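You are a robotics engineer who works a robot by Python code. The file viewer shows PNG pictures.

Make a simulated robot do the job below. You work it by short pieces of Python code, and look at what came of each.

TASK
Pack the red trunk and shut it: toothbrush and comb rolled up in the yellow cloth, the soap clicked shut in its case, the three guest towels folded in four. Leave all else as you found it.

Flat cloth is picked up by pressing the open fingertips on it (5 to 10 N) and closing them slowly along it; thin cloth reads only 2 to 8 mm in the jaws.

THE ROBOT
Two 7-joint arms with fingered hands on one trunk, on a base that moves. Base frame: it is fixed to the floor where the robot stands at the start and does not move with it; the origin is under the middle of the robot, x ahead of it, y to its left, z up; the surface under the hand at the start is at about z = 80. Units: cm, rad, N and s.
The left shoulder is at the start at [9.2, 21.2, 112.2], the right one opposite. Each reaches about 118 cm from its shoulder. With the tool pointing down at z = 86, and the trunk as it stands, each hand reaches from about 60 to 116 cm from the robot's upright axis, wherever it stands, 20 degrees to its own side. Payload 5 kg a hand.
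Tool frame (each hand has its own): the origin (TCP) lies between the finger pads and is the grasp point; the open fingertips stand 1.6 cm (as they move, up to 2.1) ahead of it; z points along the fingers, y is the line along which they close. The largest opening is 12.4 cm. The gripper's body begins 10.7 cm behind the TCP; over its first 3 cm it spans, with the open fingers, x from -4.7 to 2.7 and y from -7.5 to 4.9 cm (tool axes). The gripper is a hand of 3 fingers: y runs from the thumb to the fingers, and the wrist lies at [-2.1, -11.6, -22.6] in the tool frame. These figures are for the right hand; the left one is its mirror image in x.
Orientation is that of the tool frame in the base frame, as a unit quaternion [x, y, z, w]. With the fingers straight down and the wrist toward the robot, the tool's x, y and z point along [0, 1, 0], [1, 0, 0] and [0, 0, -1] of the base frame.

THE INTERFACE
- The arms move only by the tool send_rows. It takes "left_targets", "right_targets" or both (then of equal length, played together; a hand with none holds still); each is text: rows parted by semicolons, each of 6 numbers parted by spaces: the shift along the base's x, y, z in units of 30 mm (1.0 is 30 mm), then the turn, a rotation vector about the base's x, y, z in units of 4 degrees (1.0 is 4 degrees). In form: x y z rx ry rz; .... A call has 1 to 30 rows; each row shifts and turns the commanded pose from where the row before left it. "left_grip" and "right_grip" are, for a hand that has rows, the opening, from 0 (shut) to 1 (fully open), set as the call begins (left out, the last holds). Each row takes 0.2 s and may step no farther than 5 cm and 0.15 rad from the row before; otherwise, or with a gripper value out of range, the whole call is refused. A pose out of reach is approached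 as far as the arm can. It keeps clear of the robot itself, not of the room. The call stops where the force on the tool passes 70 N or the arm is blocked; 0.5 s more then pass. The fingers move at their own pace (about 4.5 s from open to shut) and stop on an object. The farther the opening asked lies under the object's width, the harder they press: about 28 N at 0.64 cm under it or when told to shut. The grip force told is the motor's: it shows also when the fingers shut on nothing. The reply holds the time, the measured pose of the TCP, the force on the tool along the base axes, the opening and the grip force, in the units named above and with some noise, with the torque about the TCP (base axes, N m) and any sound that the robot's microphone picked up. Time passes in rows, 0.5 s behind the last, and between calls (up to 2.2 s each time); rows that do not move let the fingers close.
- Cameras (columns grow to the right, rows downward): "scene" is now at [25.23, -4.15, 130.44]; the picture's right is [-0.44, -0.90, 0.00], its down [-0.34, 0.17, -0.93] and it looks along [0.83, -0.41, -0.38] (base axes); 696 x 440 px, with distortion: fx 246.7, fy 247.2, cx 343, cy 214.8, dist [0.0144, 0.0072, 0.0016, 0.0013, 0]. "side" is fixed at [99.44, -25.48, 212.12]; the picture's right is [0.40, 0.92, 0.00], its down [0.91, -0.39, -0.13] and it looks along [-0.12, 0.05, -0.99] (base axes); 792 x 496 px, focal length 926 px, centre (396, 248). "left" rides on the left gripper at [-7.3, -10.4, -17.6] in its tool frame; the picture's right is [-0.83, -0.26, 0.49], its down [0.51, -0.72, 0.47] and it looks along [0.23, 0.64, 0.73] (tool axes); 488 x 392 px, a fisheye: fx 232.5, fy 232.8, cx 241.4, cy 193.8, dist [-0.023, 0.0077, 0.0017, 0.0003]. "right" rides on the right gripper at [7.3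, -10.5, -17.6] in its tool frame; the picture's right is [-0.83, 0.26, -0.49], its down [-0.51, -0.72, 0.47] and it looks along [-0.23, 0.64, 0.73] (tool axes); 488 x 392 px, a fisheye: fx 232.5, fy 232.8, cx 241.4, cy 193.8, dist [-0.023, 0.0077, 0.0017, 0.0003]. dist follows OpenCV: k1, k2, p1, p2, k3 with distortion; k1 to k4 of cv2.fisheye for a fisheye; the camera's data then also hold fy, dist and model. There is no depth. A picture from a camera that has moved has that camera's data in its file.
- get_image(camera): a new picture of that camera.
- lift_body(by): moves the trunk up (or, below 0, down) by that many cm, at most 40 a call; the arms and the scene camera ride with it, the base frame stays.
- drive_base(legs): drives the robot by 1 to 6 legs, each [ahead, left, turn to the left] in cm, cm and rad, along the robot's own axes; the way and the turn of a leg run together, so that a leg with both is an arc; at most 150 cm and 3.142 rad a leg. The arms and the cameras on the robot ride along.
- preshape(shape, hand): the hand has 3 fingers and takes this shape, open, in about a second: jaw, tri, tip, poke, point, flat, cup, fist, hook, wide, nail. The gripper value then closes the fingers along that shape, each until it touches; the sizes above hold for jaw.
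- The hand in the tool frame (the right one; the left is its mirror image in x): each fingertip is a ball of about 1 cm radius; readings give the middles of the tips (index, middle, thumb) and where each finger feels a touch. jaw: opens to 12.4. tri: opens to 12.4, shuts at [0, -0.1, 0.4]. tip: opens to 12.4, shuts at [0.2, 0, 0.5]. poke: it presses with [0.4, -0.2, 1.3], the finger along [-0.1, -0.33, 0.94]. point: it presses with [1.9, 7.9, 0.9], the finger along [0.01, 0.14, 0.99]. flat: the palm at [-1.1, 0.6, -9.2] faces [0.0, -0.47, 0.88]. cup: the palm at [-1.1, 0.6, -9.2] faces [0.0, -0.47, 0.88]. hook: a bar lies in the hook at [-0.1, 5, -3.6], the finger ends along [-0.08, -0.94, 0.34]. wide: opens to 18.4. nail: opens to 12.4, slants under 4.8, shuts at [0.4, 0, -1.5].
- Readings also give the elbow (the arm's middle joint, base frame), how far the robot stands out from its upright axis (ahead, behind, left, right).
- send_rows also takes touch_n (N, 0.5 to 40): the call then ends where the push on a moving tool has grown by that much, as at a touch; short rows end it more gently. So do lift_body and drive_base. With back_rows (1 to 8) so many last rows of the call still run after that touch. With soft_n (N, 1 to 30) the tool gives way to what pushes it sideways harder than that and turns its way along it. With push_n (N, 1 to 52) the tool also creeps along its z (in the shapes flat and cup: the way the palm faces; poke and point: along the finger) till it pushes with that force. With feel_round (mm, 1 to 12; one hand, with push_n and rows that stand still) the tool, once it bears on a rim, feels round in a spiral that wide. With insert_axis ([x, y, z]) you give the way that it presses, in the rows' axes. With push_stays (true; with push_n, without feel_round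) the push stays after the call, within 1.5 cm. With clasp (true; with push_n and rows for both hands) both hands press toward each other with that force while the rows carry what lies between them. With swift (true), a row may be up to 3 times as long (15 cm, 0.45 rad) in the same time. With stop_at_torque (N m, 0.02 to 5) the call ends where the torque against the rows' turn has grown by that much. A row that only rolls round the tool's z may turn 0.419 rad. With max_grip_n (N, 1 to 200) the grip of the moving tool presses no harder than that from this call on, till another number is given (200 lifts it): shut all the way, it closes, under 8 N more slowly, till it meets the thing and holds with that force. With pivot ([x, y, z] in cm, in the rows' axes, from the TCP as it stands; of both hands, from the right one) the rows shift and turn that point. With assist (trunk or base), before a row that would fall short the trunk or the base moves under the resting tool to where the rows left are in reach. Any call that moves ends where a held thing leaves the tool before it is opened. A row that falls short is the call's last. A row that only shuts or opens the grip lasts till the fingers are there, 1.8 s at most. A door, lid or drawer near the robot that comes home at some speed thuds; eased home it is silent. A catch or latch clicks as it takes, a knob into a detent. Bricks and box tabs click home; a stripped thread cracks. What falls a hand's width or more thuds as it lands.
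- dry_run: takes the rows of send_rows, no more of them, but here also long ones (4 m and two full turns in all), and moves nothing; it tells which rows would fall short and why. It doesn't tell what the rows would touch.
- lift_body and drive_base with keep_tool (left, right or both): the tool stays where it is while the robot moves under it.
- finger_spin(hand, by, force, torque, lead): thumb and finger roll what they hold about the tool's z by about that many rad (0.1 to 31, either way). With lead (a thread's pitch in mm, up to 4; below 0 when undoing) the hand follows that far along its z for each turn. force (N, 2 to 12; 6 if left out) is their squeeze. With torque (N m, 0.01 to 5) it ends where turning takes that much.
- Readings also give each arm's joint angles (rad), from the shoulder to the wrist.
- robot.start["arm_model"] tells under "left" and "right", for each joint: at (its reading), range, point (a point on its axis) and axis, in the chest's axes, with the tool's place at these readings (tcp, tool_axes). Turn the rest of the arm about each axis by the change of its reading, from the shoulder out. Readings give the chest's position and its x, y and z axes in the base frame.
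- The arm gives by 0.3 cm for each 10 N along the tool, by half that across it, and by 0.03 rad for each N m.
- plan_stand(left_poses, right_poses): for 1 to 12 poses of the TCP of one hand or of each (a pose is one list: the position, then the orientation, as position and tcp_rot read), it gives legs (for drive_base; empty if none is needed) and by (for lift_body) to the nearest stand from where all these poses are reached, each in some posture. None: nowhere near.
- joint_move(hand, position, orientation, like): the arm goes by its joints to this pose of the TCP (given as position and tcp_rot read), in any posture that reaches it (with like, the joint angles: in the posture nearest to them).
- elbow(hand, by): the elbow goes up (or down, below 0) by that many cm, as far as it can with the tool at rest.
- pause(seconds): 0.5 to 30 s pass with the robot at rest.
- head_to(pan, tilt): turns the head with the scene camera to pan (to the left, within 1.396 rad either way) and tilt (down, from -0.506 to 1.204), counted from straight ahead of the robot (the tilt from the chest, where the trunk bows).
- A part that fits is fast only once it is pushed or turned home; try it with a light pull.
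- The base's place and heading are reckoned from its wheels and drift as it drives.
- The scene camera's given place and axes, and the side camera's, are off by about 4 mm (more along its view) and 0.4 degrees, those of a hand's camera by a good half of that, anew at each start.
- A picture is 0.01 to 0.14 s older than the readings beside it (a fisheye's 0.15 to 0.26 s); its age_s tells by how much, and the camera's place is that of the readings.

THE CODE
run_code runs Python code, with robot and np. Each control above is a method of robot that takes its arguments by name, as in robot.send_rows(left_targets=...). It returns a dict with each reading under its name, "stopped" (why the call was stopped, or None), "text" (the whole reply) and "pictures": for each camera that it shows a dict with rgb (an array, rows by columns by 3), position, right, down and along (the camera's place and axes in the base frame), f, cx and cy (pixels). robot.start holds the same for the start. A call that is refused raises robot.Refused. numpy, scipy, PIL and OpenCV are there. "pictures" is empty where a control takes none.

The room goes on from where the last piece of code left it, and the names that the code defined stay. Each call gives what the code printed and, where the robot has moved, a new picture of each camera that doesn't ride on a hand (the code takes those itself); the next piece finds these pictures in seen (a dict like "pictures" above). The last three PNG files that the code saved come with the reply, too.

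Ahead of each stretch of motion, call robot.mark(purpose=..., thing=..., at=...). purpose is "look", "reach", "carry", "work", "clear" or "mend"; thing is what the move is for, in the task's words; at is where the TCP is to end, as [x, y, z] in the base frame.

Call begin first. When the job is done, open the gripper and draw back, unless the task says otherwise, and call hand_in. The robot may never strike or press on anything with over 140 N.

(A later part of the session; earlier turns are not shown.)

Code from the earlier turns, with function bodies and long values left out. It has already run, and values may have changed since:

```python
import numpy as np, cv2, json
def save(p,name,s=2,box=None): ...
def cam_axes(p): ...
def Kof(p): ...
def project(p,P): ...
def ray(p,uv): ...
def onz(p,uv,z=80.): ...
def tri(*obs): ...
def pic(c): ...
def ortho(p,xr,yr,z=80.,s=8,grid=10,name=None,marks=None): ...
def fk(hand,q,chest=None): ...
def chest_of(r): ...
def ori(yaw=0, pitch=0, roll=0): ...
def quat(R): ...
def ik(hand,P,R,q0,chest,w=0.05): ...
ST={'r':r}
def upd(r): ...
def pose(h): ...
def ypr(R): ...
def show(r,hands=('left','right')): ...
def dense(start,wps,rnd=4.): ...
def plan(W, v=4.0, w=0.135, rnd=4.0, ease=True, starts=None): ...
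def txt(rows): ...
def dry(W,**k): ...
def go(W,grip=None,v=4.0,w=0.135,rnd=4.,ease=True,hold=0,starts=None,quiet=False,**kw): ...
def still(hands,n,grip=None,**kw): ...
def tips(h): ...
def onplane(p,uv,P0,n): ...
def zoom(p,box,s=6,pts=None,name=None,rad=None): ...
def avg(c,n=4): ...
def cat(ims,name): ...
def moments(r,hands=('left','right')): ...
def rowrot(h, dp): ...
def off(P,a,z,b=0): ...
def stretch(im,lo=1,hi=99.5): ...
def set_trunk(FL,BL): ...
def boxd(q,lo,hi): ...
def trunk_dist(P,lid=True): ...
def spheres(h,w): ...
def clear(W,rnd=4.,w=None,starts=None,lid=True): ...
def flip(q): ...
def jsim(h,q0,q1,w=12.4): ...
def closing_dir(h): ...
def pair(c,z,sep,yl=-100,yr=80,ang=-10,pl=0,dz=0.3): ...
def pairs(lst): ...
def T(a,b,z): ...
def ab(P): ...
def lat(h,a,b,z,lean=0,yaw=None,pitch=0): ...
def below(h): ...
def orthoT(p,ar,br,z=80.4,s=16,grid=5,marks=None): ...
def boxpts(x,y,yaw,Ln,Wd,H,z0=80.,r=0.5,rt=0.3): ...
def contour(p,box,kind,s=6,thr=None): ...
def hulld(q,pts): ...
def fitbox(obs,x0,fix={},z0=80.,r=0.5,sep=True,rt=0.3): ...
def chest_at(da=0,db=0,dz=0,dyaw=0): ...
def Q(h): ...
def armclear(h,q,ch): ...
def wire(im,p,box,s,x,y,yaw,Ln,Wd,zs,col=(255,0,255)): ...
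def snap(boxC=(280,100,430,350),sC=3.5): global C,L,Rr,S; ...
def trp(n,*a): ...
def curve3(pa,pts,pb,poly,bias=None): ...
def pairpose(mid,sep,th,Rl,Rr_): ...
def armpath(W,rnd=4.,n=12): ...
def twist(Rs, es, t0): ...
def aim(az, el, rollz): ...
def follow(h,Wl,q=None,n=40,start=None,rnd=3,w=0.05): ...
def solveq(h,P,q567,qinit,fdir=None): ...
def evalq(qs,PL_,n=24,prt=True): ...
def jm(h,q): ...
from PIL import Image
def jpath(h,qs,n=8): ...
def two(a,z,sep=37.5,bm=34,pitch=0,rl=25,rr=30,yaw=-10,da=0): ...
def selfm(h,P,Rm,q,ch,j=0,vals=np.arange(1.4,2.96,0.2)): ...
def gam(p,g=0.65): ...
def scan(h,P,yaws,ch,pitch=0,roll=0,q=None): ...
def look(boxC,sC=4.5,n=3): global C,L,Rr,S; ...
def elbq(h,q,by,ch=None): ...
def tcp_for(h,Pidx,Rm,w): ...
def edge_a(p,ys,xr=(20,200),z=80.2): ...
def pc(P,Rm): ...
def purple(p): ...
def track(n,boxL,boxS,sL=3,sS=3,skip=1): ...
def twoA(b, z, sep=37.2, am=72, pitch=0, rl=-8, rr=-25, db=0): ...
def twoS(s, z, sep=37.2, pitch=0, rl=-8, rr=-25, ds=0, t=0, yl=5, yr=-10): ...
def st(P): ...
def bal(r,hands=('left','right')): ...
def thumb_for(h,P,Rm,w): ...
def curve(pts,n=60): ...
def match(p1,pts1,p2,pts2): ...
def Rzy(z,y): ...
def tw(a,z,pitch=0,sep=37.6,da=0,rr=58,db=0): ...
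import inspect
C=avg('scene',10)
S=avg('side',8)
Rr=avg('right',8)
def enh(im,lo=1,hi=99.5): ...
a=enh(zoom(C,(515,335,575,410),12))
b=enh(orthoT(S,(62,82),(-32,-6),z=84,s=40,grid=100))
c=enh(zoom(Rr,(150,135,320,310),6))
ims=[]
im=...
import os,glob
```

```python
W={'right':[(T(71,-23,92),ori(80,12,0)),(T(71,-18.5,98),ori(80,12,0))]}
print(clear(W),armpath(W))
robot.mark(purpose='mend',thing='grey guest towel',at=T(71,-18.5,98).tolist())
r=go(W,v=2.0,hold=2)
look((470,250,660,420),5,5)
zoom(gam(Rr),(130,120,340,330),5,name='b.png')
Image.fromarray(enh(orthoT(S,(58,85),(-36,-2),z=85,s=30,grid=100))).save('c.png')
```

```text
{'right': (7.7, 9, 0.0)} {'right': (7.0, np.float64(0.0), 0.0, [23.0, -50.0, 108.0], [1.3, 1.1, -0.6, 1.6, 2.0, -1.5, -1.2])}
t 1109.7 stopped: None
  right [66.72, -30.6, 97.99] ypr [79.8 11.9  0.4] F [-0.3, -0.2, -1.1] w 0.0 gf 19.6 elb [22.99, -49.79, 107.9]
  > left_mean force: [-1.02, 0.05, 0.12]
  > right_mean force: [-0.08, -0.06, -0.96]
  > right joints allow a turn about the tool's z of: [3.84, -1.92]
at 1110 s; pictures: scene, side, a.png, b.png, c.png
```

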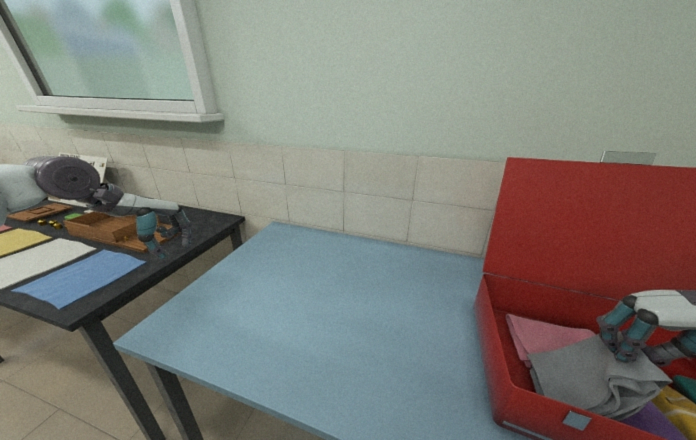

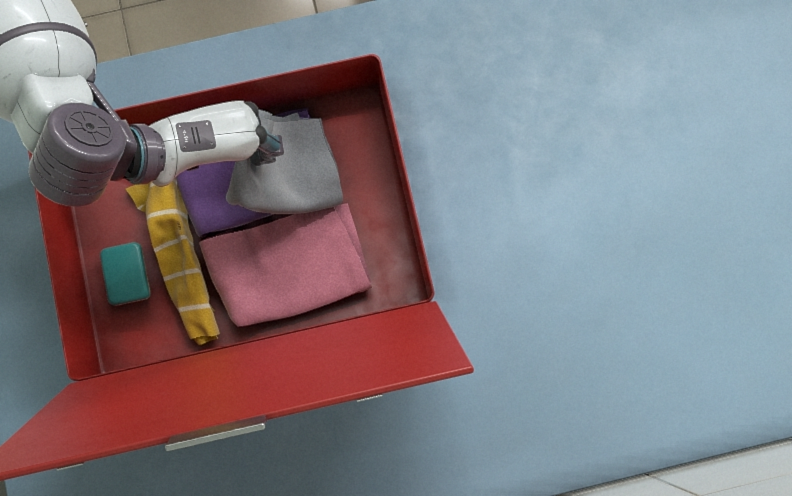

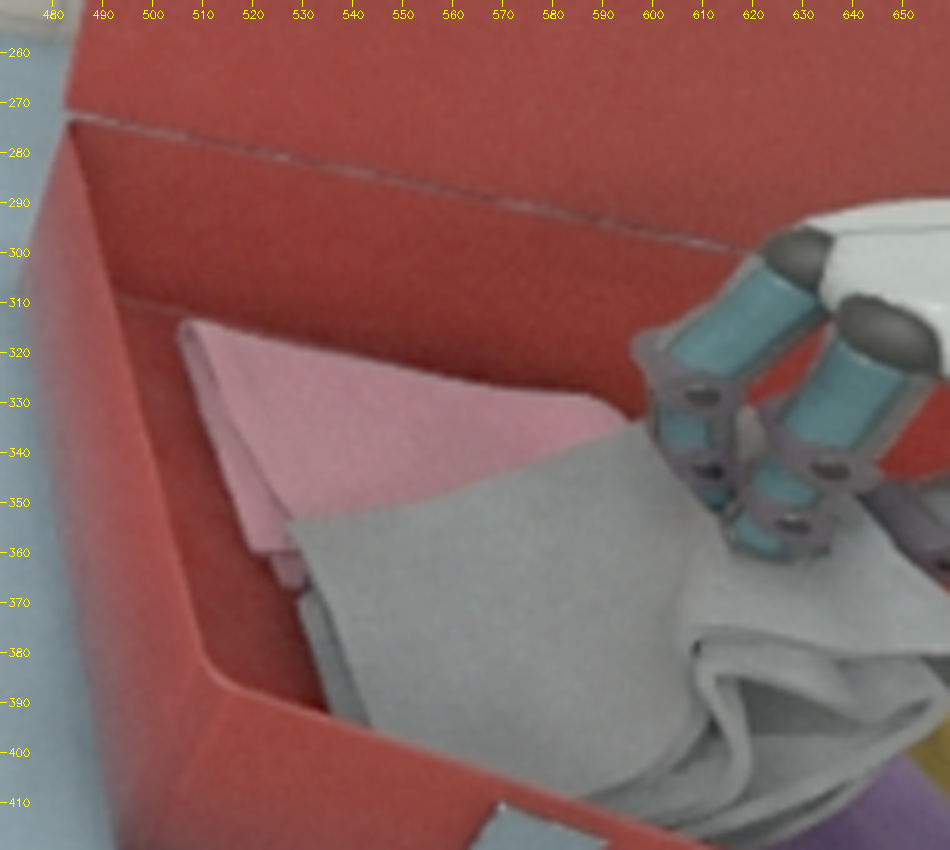

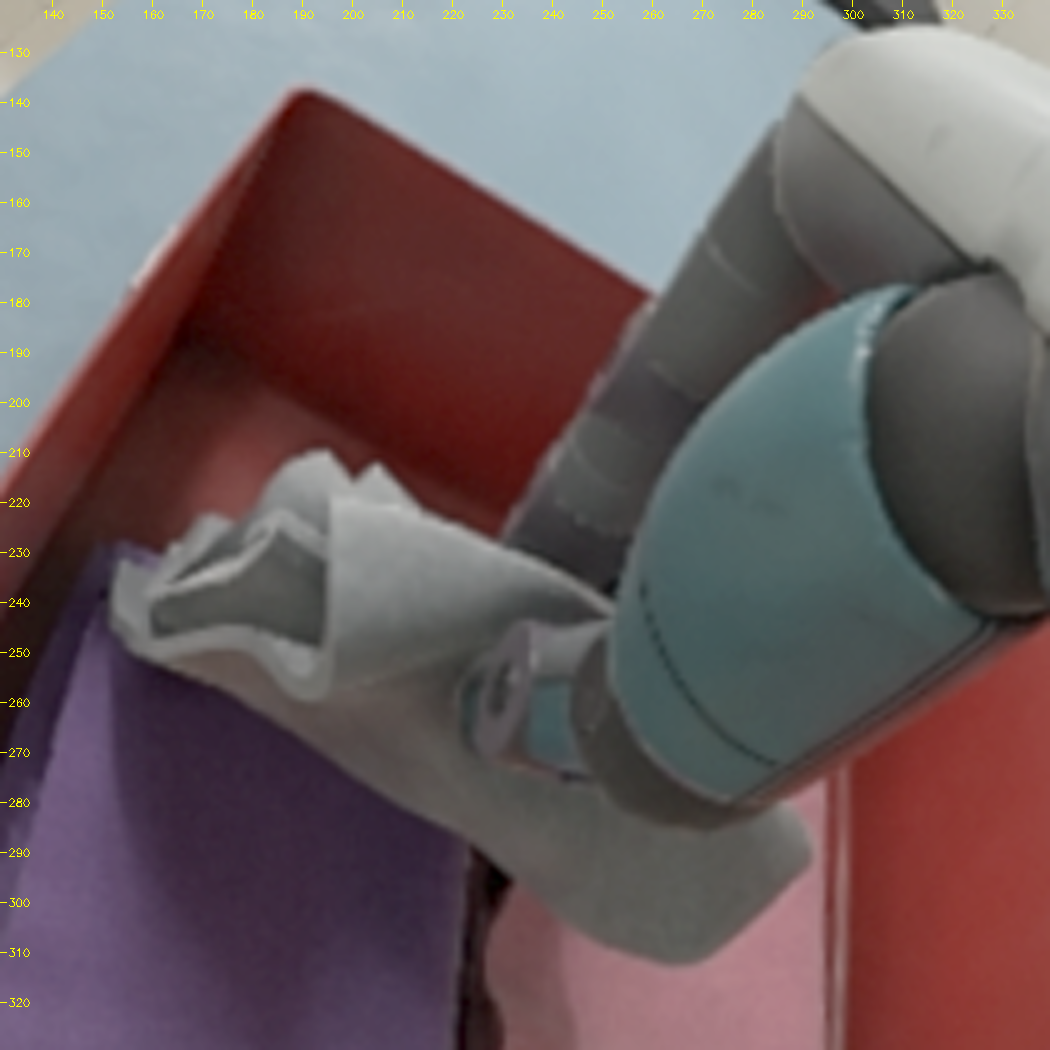

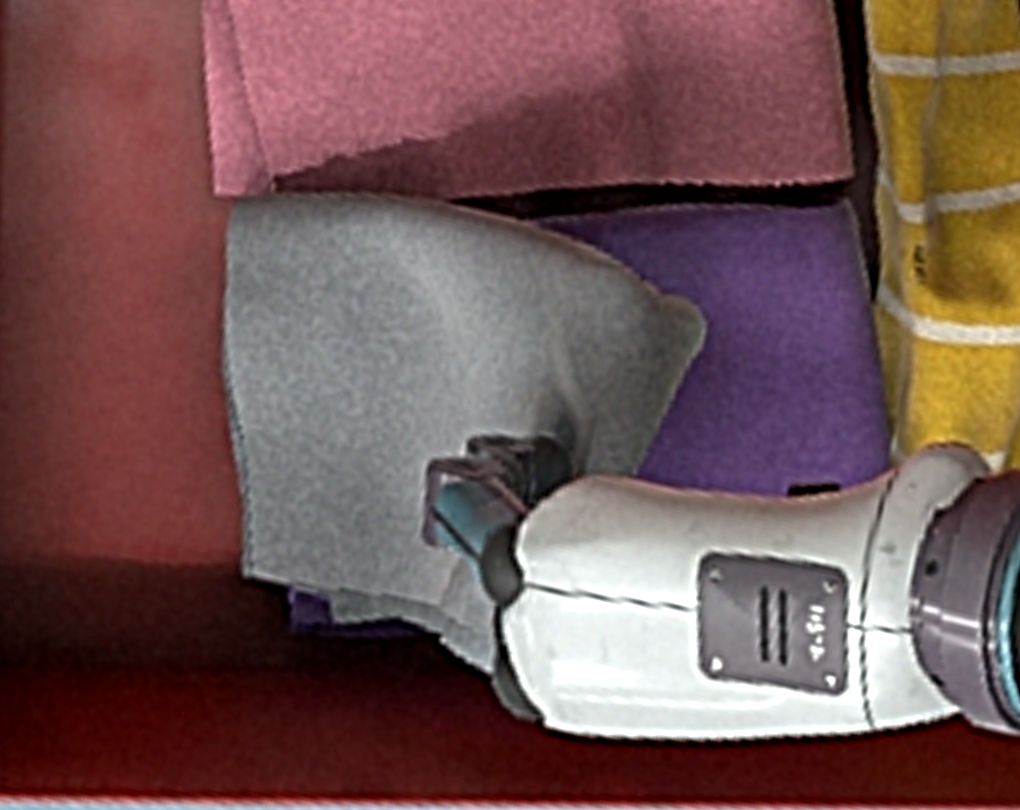

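```python
W={'right':[(T(71,-17,108),ori(80,12,0))]}
print(clear(W),armpath(W))
robot.mark(purpose='mend',thing='grey guest towel',at=T(71,-17,108).tolist())
r=go(W,v=2.0,hold=3)
look((500,250,696,420),5,6)
zoom(gam(Rr),(130,150,340,340),5,name='b.png')
Image.fromarray(enh(orthoT(S,(58,85),(-36,-2),z=90,s=30,grid=100))).save('c.png')
```

```text
{'right': (9.5, 0, 0.0)} {'right': (14.2, np.float64(0.0), 0.0, [26.0, -50.0, 111.0], [1.5, 1.0, -0.6, 1.6, 2.0, -1.6, -1.0])}
t 1111.8 stopped: None
  right [66.94, -28.99, 108.01] ypr [79.9 12.1 -0.1] F [-0.1, -0.2, -1.5] w 0.0 gf 19.3 elb [25.51, -49.8, 110.71]
  > left_mean force: [-0.96, -0.33, 0.35]
  > right_mean force: [-0.18, -0.1, -1.26]
  > right joints allow a turn about the tool's z of: [3.84, -1.92]
at 1113 s; pictures: scene, side, a.png, b.png, c.png
```

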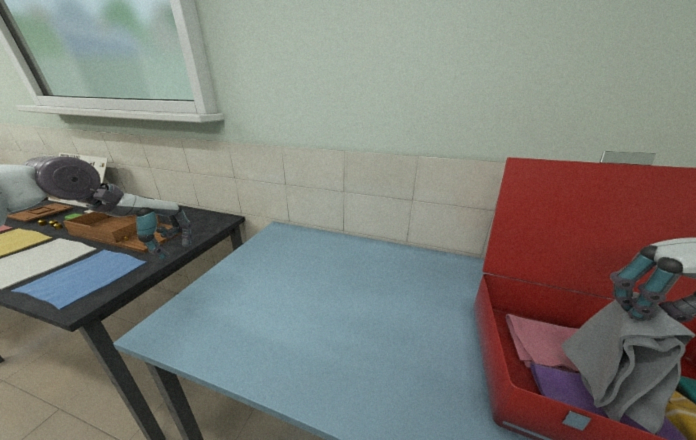

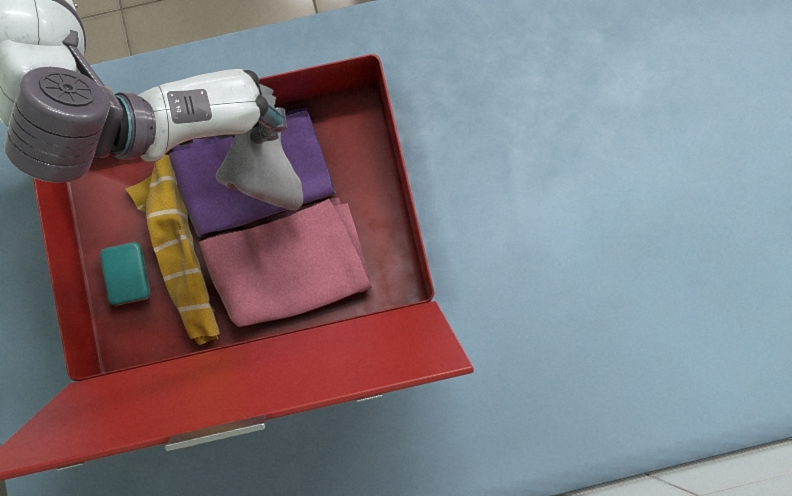

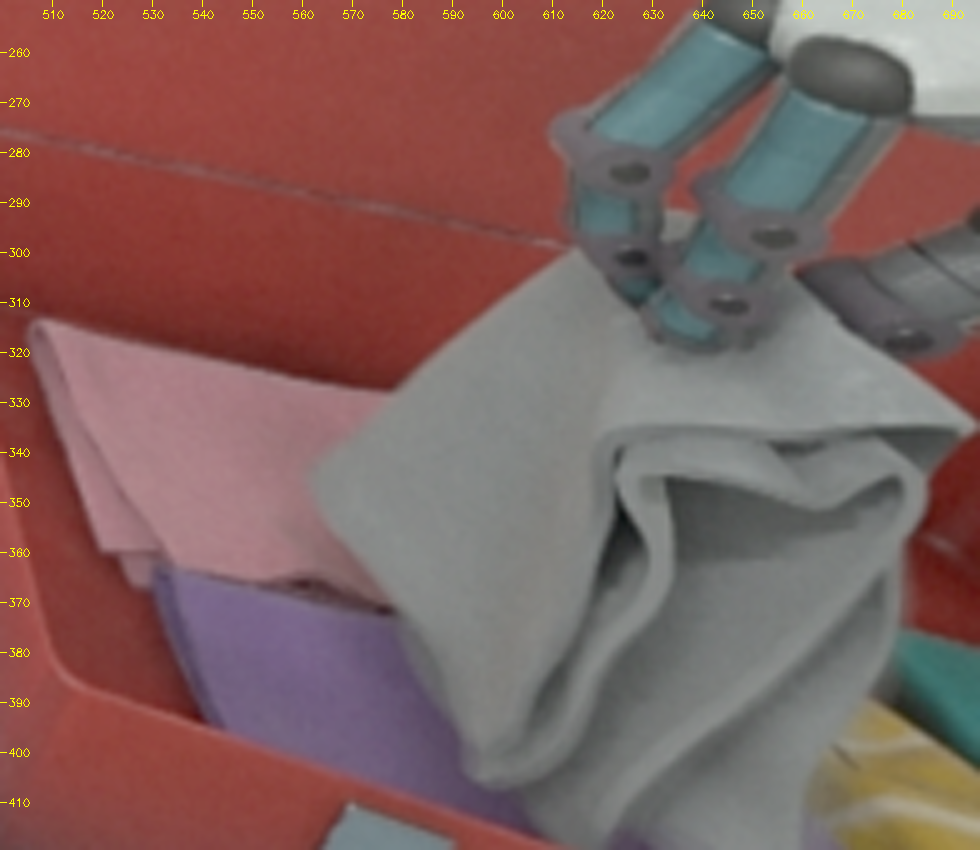

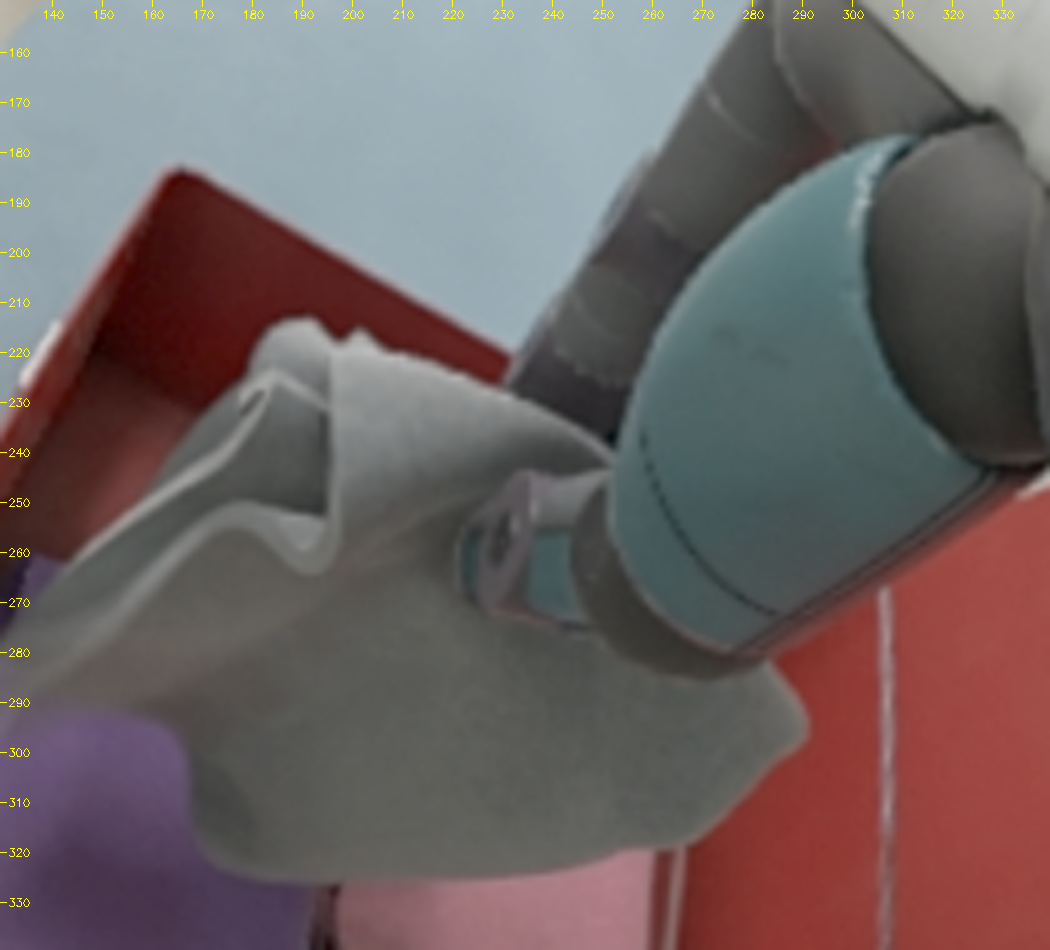

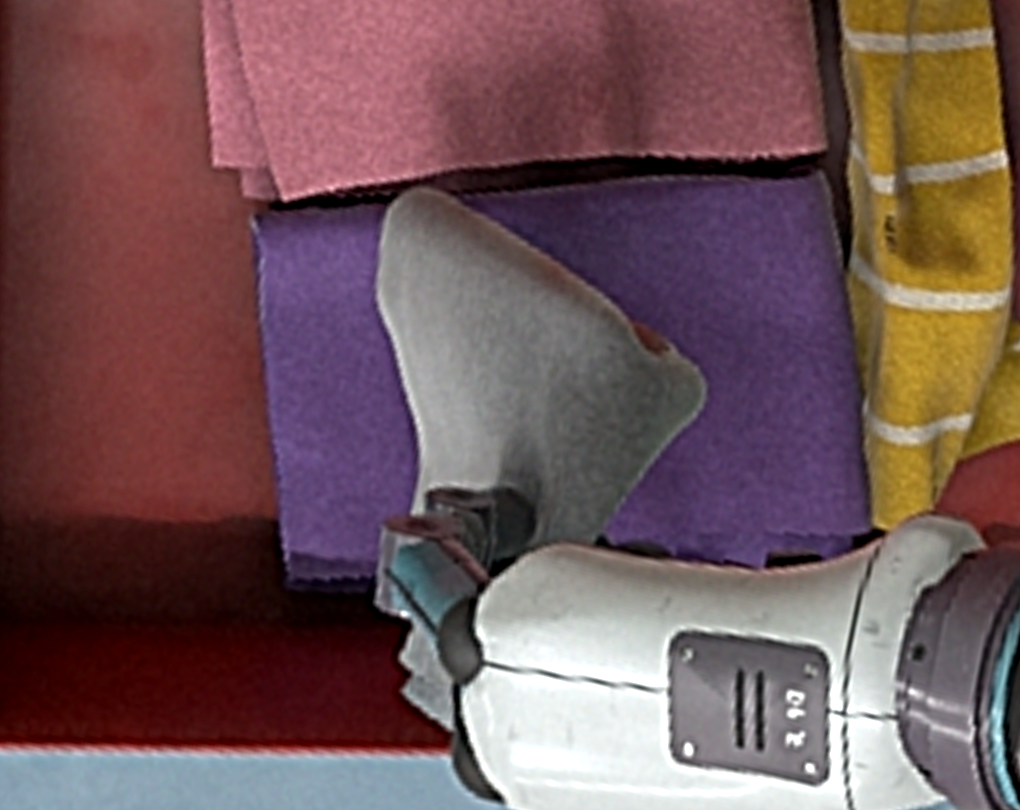

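```python
C=avg('scene',5); Rr=avg('right',5); S=avg('side',4)
Image.fromarray(enh(zoom(gam(C),(540,270,696,440),6))).save('a.png')
Image.fromarray(enh(zoom(gam(Rr),(90,180,320,360),5))).save('b.png')
Image.fromarray(enh(zoom(gam(S),(190,70,340,230),6))).save('c.png')
```

```text
at 1115 s; pictures: a.png, b.png, c.png
```

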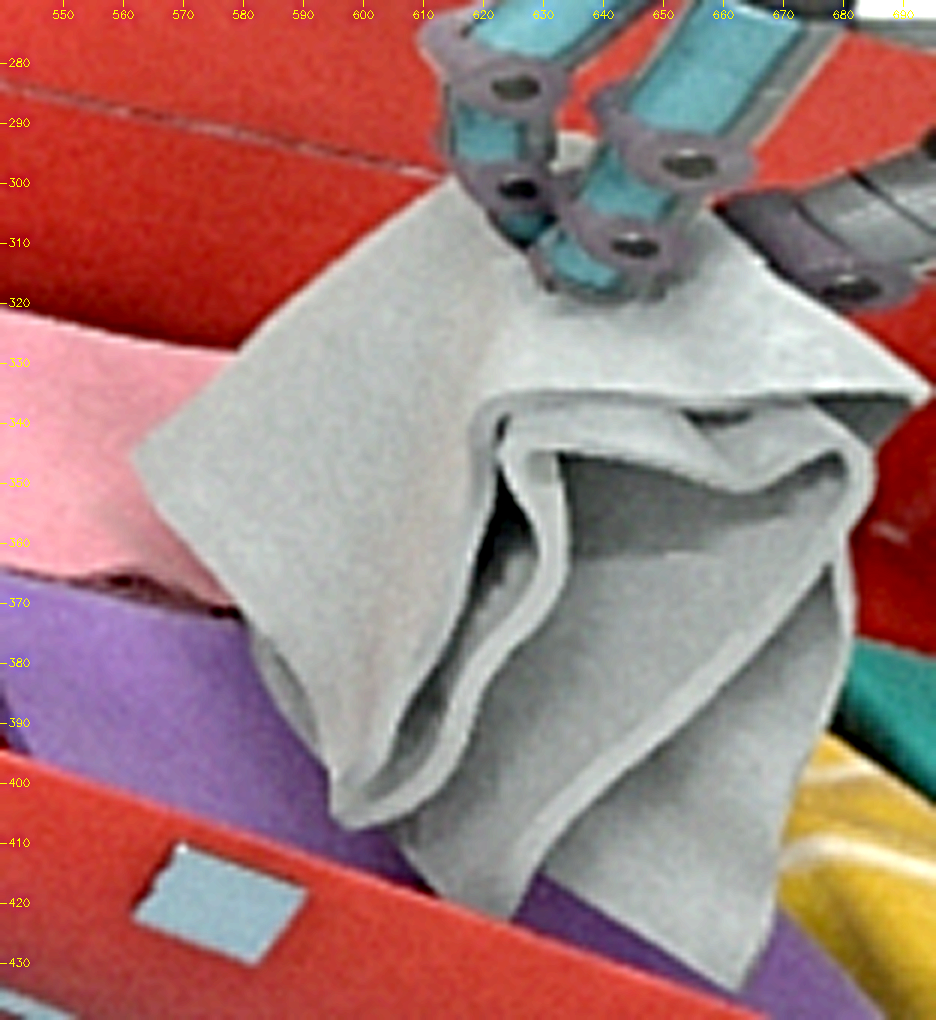

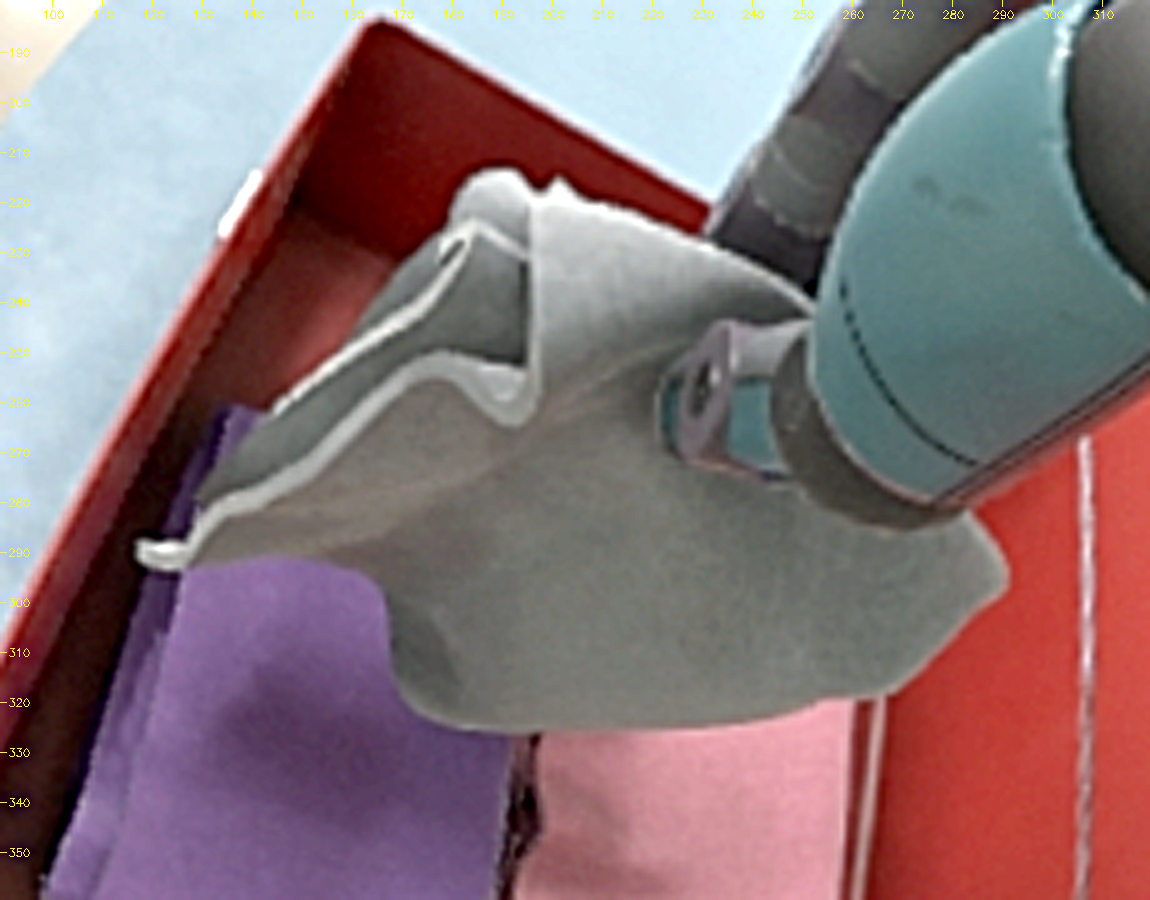

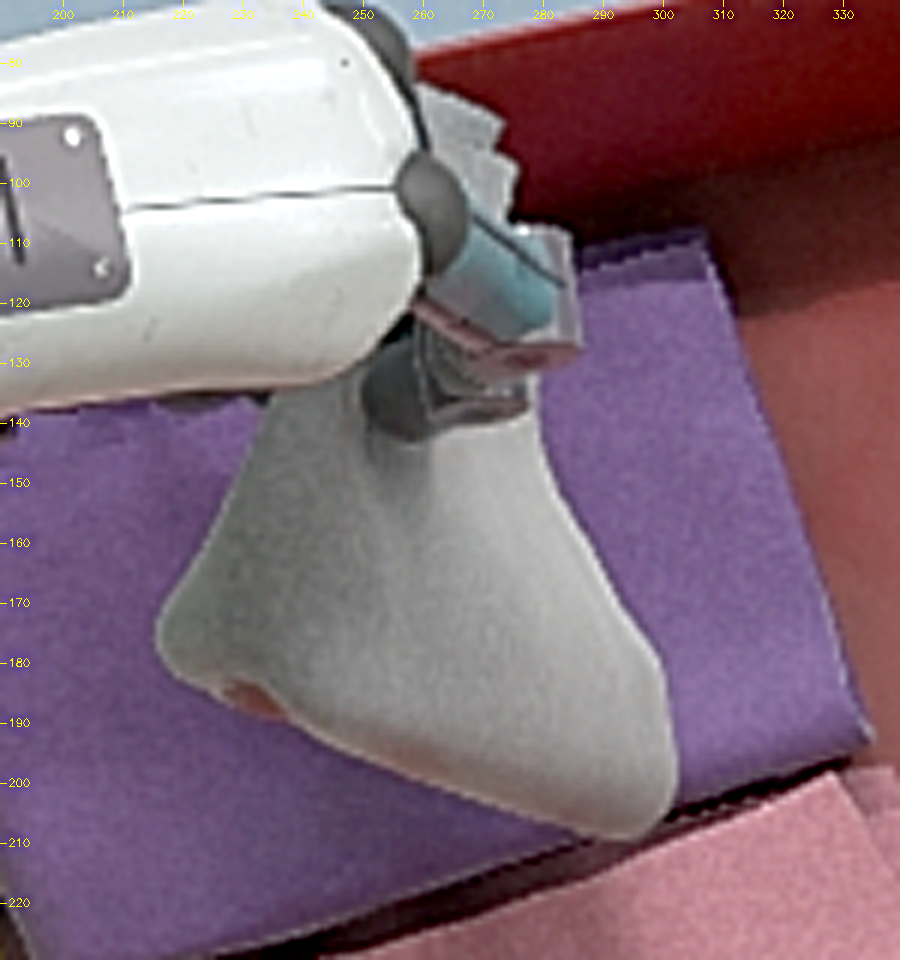

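```python
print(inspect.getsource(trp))
trp('top fold corner',(C,(562,346)),(S,(296,209)))
trp('bottom layer near corner',(C,(662,434)),(Rr,(117,289)))
trp('inner layer near corner',(C,(622,426)),(Rr,(128,280)))
trp('ridge far end',(Rr,(291,295)),(S,(217,178)))
trp('ridge near end',(Rr,(196,219)),(C,(694,335)))
for uv in [(172,321),(167,300),(190,326)]:
    print(uv)
    for z in [86,88,90,92,94]:
        P=onz(Rr,uv,z); print('  ',z,ab(P),project(C,np.atleast_2d(P)).round(0),project(S,np.atleast_2d(P)).round(0))
for uv in [(600,407),(607,412)]:
    print(uv)
    for z in [86,88,90,92,94,96]:
        P=onz(C,uv,z); print('  ',z,ab(P),project(Rr,np.atleast_2d(P)).round(0),project(S,np.atleast_2d(P)).round(0))
```

```text
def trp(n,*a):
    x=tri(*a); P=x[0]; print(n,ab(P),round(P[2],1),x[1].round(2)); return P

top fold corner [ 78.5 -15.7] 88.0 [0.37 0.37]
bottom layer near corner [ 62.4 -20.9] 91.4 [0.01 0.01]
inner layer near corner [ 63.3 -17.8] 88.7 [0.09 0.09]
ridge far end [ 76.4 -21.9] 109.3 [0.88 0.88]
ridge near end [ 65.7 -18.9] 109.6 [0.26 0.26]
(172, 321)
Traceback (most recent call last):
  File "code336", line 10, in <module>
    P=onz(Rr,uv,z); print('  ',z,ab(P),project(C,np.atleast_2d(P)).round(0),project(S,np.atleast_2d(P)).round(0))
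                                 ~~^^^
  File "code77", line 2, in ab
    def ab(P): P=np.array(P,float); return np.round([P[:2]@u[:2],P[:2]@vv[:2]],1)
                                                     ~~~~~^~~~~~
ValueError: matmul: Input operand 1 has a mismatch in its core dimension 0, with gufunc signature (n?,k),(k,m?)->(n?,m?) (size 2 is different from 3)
at 1115 s; pictures: none, as the robot has not moved
```

```python
for uv in [(172,321),(167,300),(190,326),(230,324)]:
    print(uv)
    for z in [86,88,90,92,94,98]:
        P=np.ravel(onz(Rr,uv,z)); print('  ',z,ab(P),project(C,np.atleast_2d(P)).round(0),project(S,np.atleast_2d(P)).round(0))
for uv in [(600,407),(607,412),(584,378)]:
    print(uv)
    for z in [86,88,90,92,94,96]:
        P=np.ravel(onz(C,uv,z)); print('  ',z,ab(P),project(Rr,np.atleast_2d(P)).round(0),project(S,np.atleast_2d(P)).round(0))
```

```text
(172, 321)
   86 [ 72.3 -19.9] [[600. 387.]] [[261. 176.]]
   88 [ 71.8 -20.5] [[610. 385.]] [[254. 171.]]
   90 [ 71.3 -21.1] [[620. 382.]] [[247. 165.]]
   92 [ 70.9 -21.7] [[631. 379.]] [[239. 159.]]
   94 [ 70.4 -22.3] [[643. 377.]] [[232. 154.]]
   98 [ 69.5 -23.4] [[670. 370.]] [[215. 141.]]
(167, 300)
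   86 [ 70.3 -16.8] [[585. 391.]] [[280. 157.]]
   88 [ 70.  -17.5] [[596. 388.]] [[272. 153.]]
   90 [ 69.6 -18.3] [[606. 385.]] [[264. 148.]]
   92 [ 69.3 -19.1] [[618. 382.]] [[256. 143.]]
   94 [ 68.9 -19.8] [[630. 379.]] [[247. 138.]]
   98 [ 68.2 -21.3] [[658. 373.]] [[230. 128.]]
(190, 326)
   86 [ 75.4 -19.5] [[589. 372.]] [[269. 197.]]
   88 [ 74.8 -20.1] [[599. 370.]] [[261. 191.]]
   90 [ 74.1 -20.7] [[609. 368.]] [[254. 184.]]
   92 [ 73.5 -21.3] [[619. 365.]] [[246. 178.]]
   94 [ 72.9 -21.9] [[631. 363.]] [[238. 171.]]
   98 [ 71.6 -23.2] [[657. 358.]] [[221. 157.]]
(230, 324)
   86 [ 82.5 -16.4] [[557. 339.]] [[302. 241.]]
   88 [ 81.5 -17.2] [[566. 338.]] [[293. 233.]]
   90 [ 80.5 -18. ] [[576. 337.]] [[284. 225.]]
   92 [ 79.5 -18.7] [[586. 336.]] [[275. 217.]]
   94 [ 78.5 -19.5] [[597. 334.]] [[265. 208.]]
   98 [ 76.4 -21.1] [[622. 332.]] [[245. 190.]]
(600, 407)
   86 [ 67.7 -17.8] [[151. 298.]] [[269. 141.]]
   88 [ 66.2 -16.5] [[147. 283.]] [[274. 125.]]
   90 [ 64.6 -15.1] [[144. 267.]] [[279. 107.]]
   92 [ 63.  -13.8] [[141. 250.]] [[285.  90.]]
   94 [ 61.4 -12.4] [[139. 231.]] [[290.  72.]]
   96 [ 59.8 -11. ] [[136. 212.]] [[296.  53.]]
(607, 412)
   86 [ 67.2 -18.6] [[146. 301.]] [[263. 139.]]
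   88 [ 65.6 -17.2] [[143. 286.]] [[268. 122.]]
   90 [ 64.  -15.8] [[140. 269.]] [[274. 105.]]
   92 [ 62.5 -14.4] [[137. 251.]] [[279.  87.]]
   94 [ 60.9 -13. ] [[134. 233.]] [[285.  69.]]
   96 [ 59.3 -11.6] [[132. 213.]] [[291.  51.]]
(584, 378)
   86 [ 73.3 -17.8] [[181. 312.]] [[278. 180.]]
   88 [ 71.5 -16.4] [[178. 298.]] [[283. 162.]]
   90 [ 69.7 -15.1] [[174. 283.]] [[288. 144.]]
   92 [ 67.9 -13.7] [[171. 266.]] [[293. 125.]]
   94 [ 66.1 -12.4] [[167. 247.]] [[299. 106.]]
   96 [ 64.4 -11. ] [[164. 228.]] [[304.  86.]]
at 1115 s; pictures: none, as the robot has not moved
```

```python
Ro=ori(80,12,0)
W={'right':[(T(74.8,-8.6,105.2),Ro)]}
print(clear(W),armpath(W))
robot.mark(purpose='mend',thing='grey guest towel',at=T(71,-14,100.3).tolist())
r=go(W,v=1.3,hold=3)
C=avg('scene',3); Rr=avg('right',3); S=avg('side',2)
Image.fromarray(enh(zoom(gam(C),(490,260,660,430),6))).save('a.png')
Image.fromarray(enh(zoom(gam(Rr),(90,180,320,360),5))).save('b.png')
Image.fromarray(enh(zoom(gam(S),(240,70,400,250),6))).save('c.png')
```

```text
{'right': (13.0, 1, 1.0)} {'right': (15.8, np.float64(1.0), 0.0, [31.0, -46.0, 108.0], [1.5, 0.9, -0.7, 1.6, 1.9, -1.5, -1.0])}
t 1117.3 stopped: None
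  right [72.18, -21.54, 105.17] ypr [79.9 12.1 -0.1] F [-0.4, -0.1, -1.3] w 0.0 gf 20.4 elb [31.22, -46.4, 108.5]
  > left_mean force: [-0.83, -0.28, 0.28]
  > right_mean force: [-0.23, -0.14, -1.42]
  > right joints allow a turn about the tool's z of: [3.84, -2.094]
at 1118 s; pictures: scene, side, a.png, b.png, c.png
```

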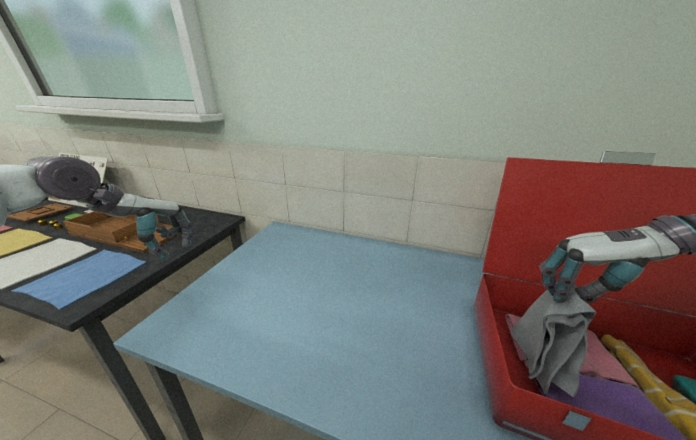

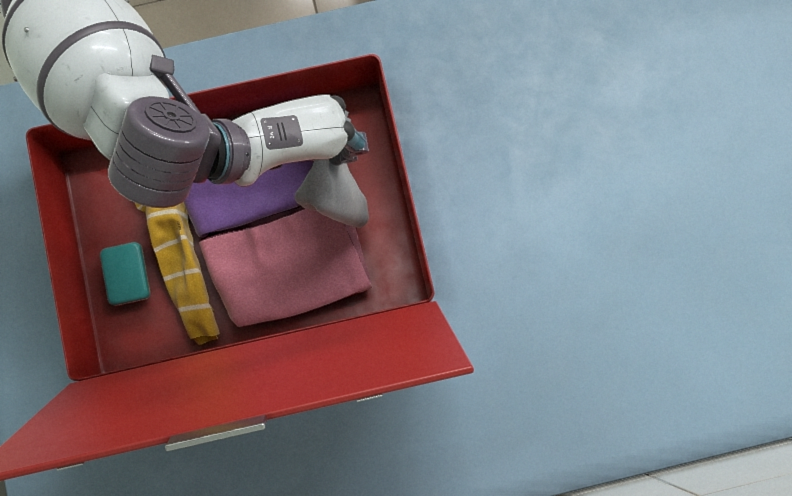

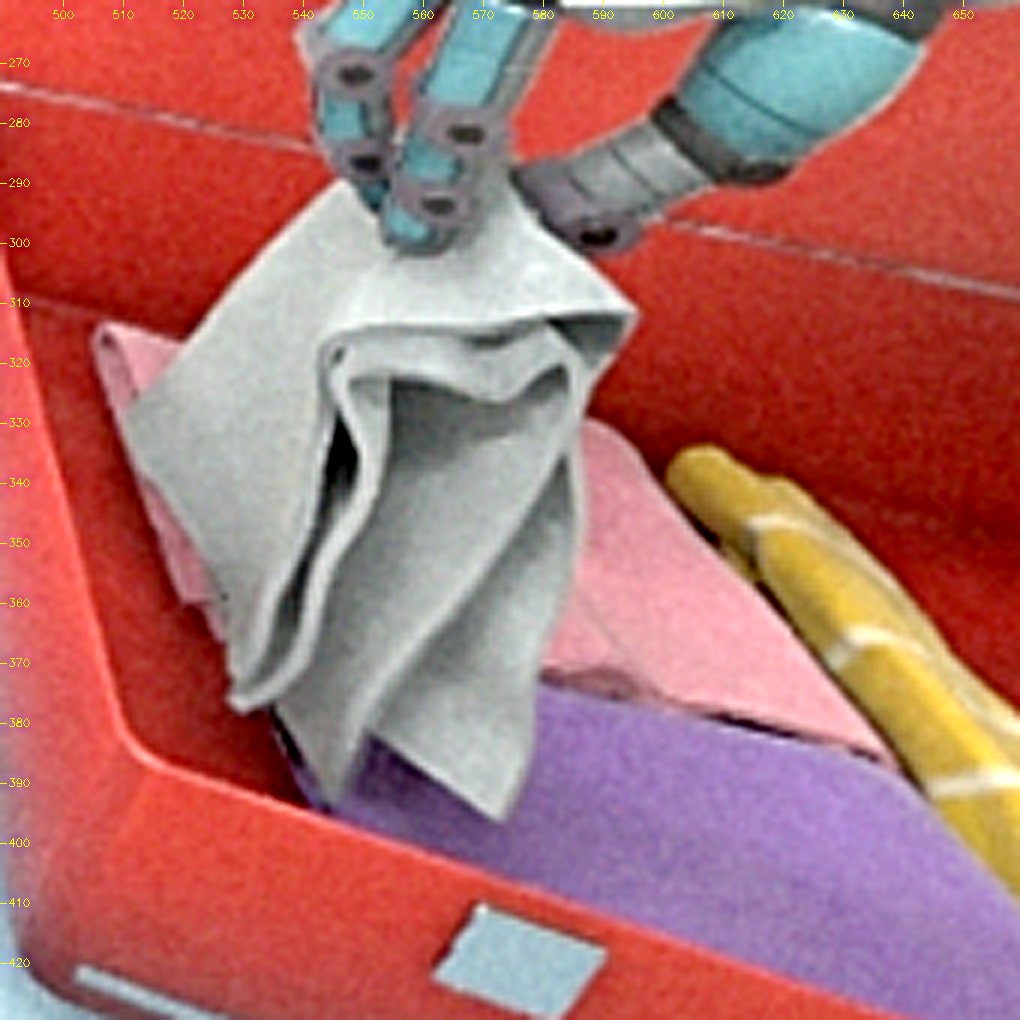

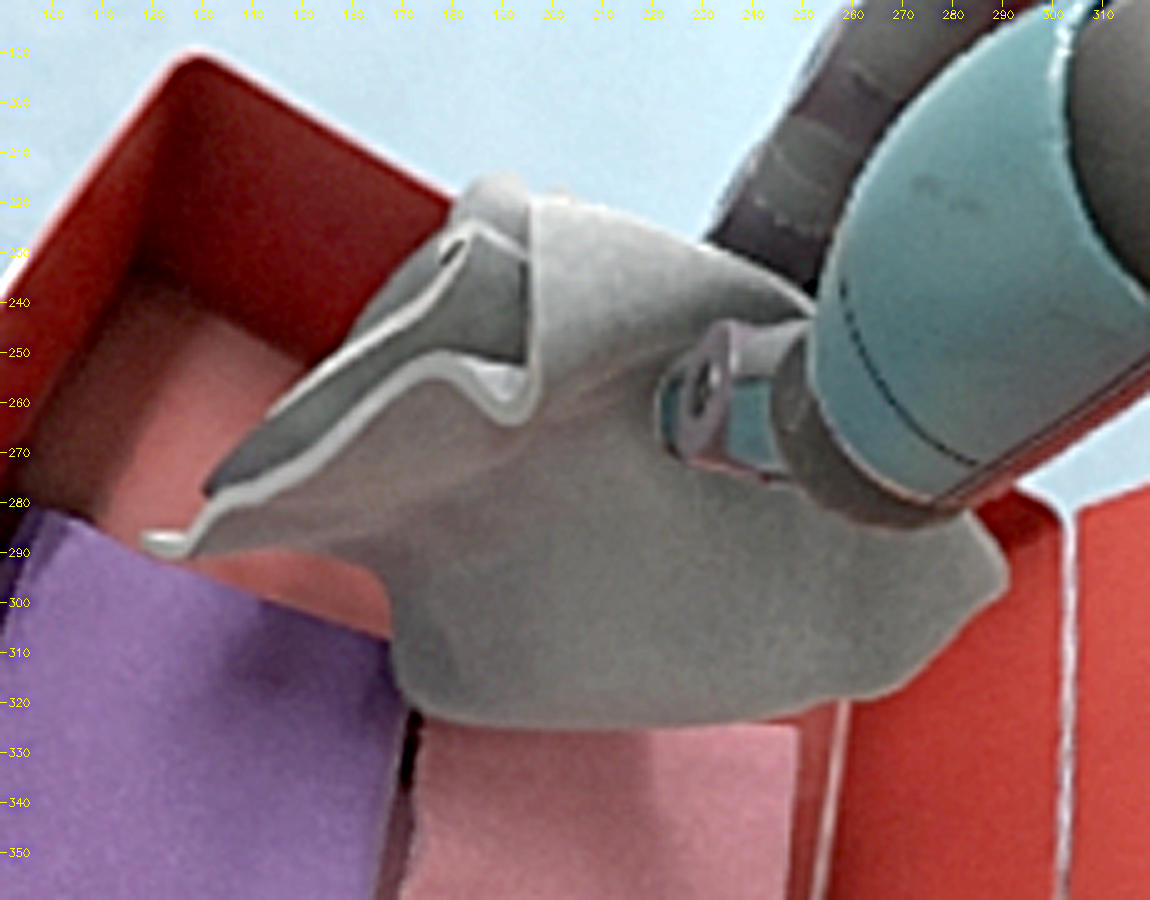

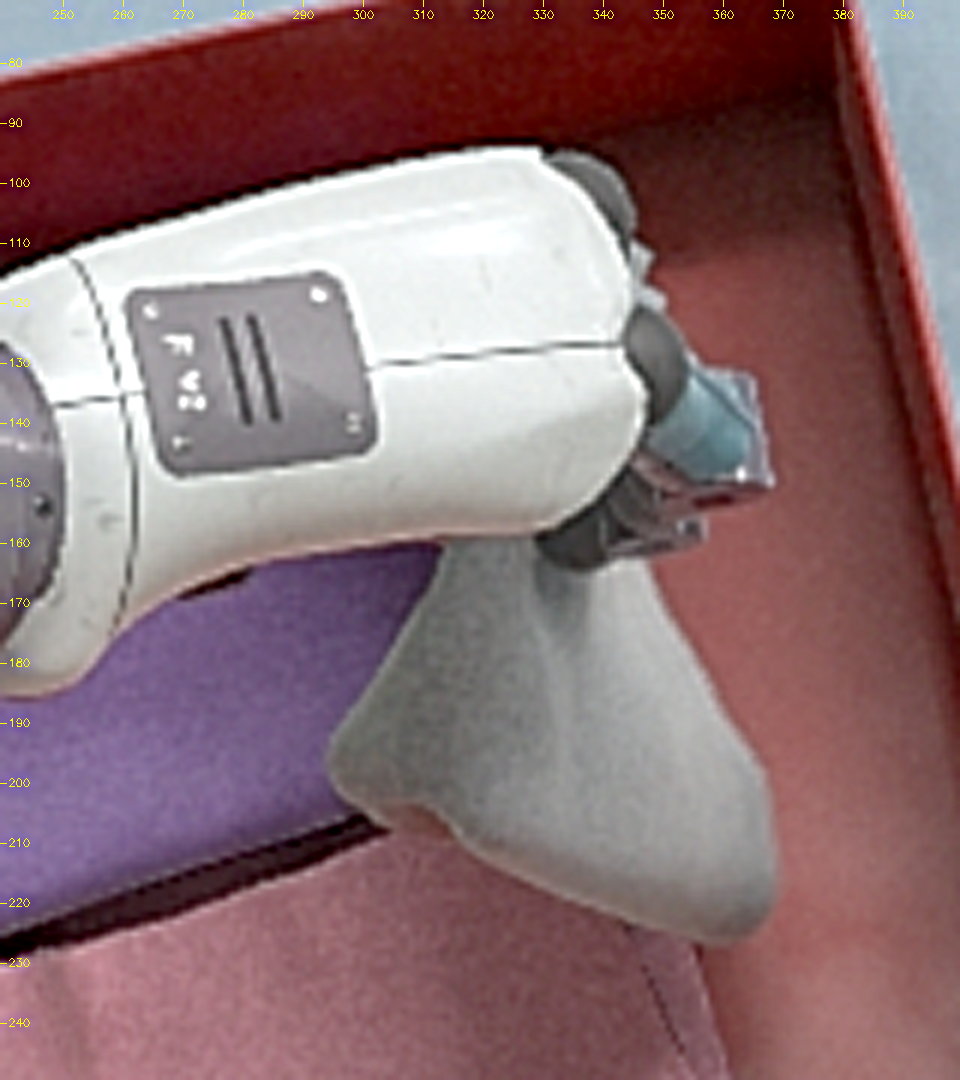

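```python
W={'right':[(T(74.6,-9.2,103.2),Ro),(T(72.3,-11.4,102.6),Ro),(T(71,-14.2,101.3),Ro)]}
r=go(W,v=0.8,rnd=1.5,hold=1)
C=avg('scene',3); Rr=avg('right',3); S=avg('side',2)
Image.fromarray(enh(zoom(gam(C),(490,260,660,430),6))).save('a.png')
Image.fromarray(enh(zoom(gam(Rr),(90,180,320,360),5))).save('b.png')
Image.fromarray(enh(zoom(gam(S),(220,70,380,250),6))).save('c.png')
```

```text
t 1121.5 stopped: None
  right [67.45, -26.23, 101.3] ypr [80.3 12.1  0.2] F [-0.3, 0.0, -1.4] w 0.0 gf 20.2 elb [25.11, -49.02, 107.8]
  > right joints allow a turn about the tool's z of: [3.84, -2.094]
at 1122 s; pictures: scene, side, a.png, b.png, c.png
```

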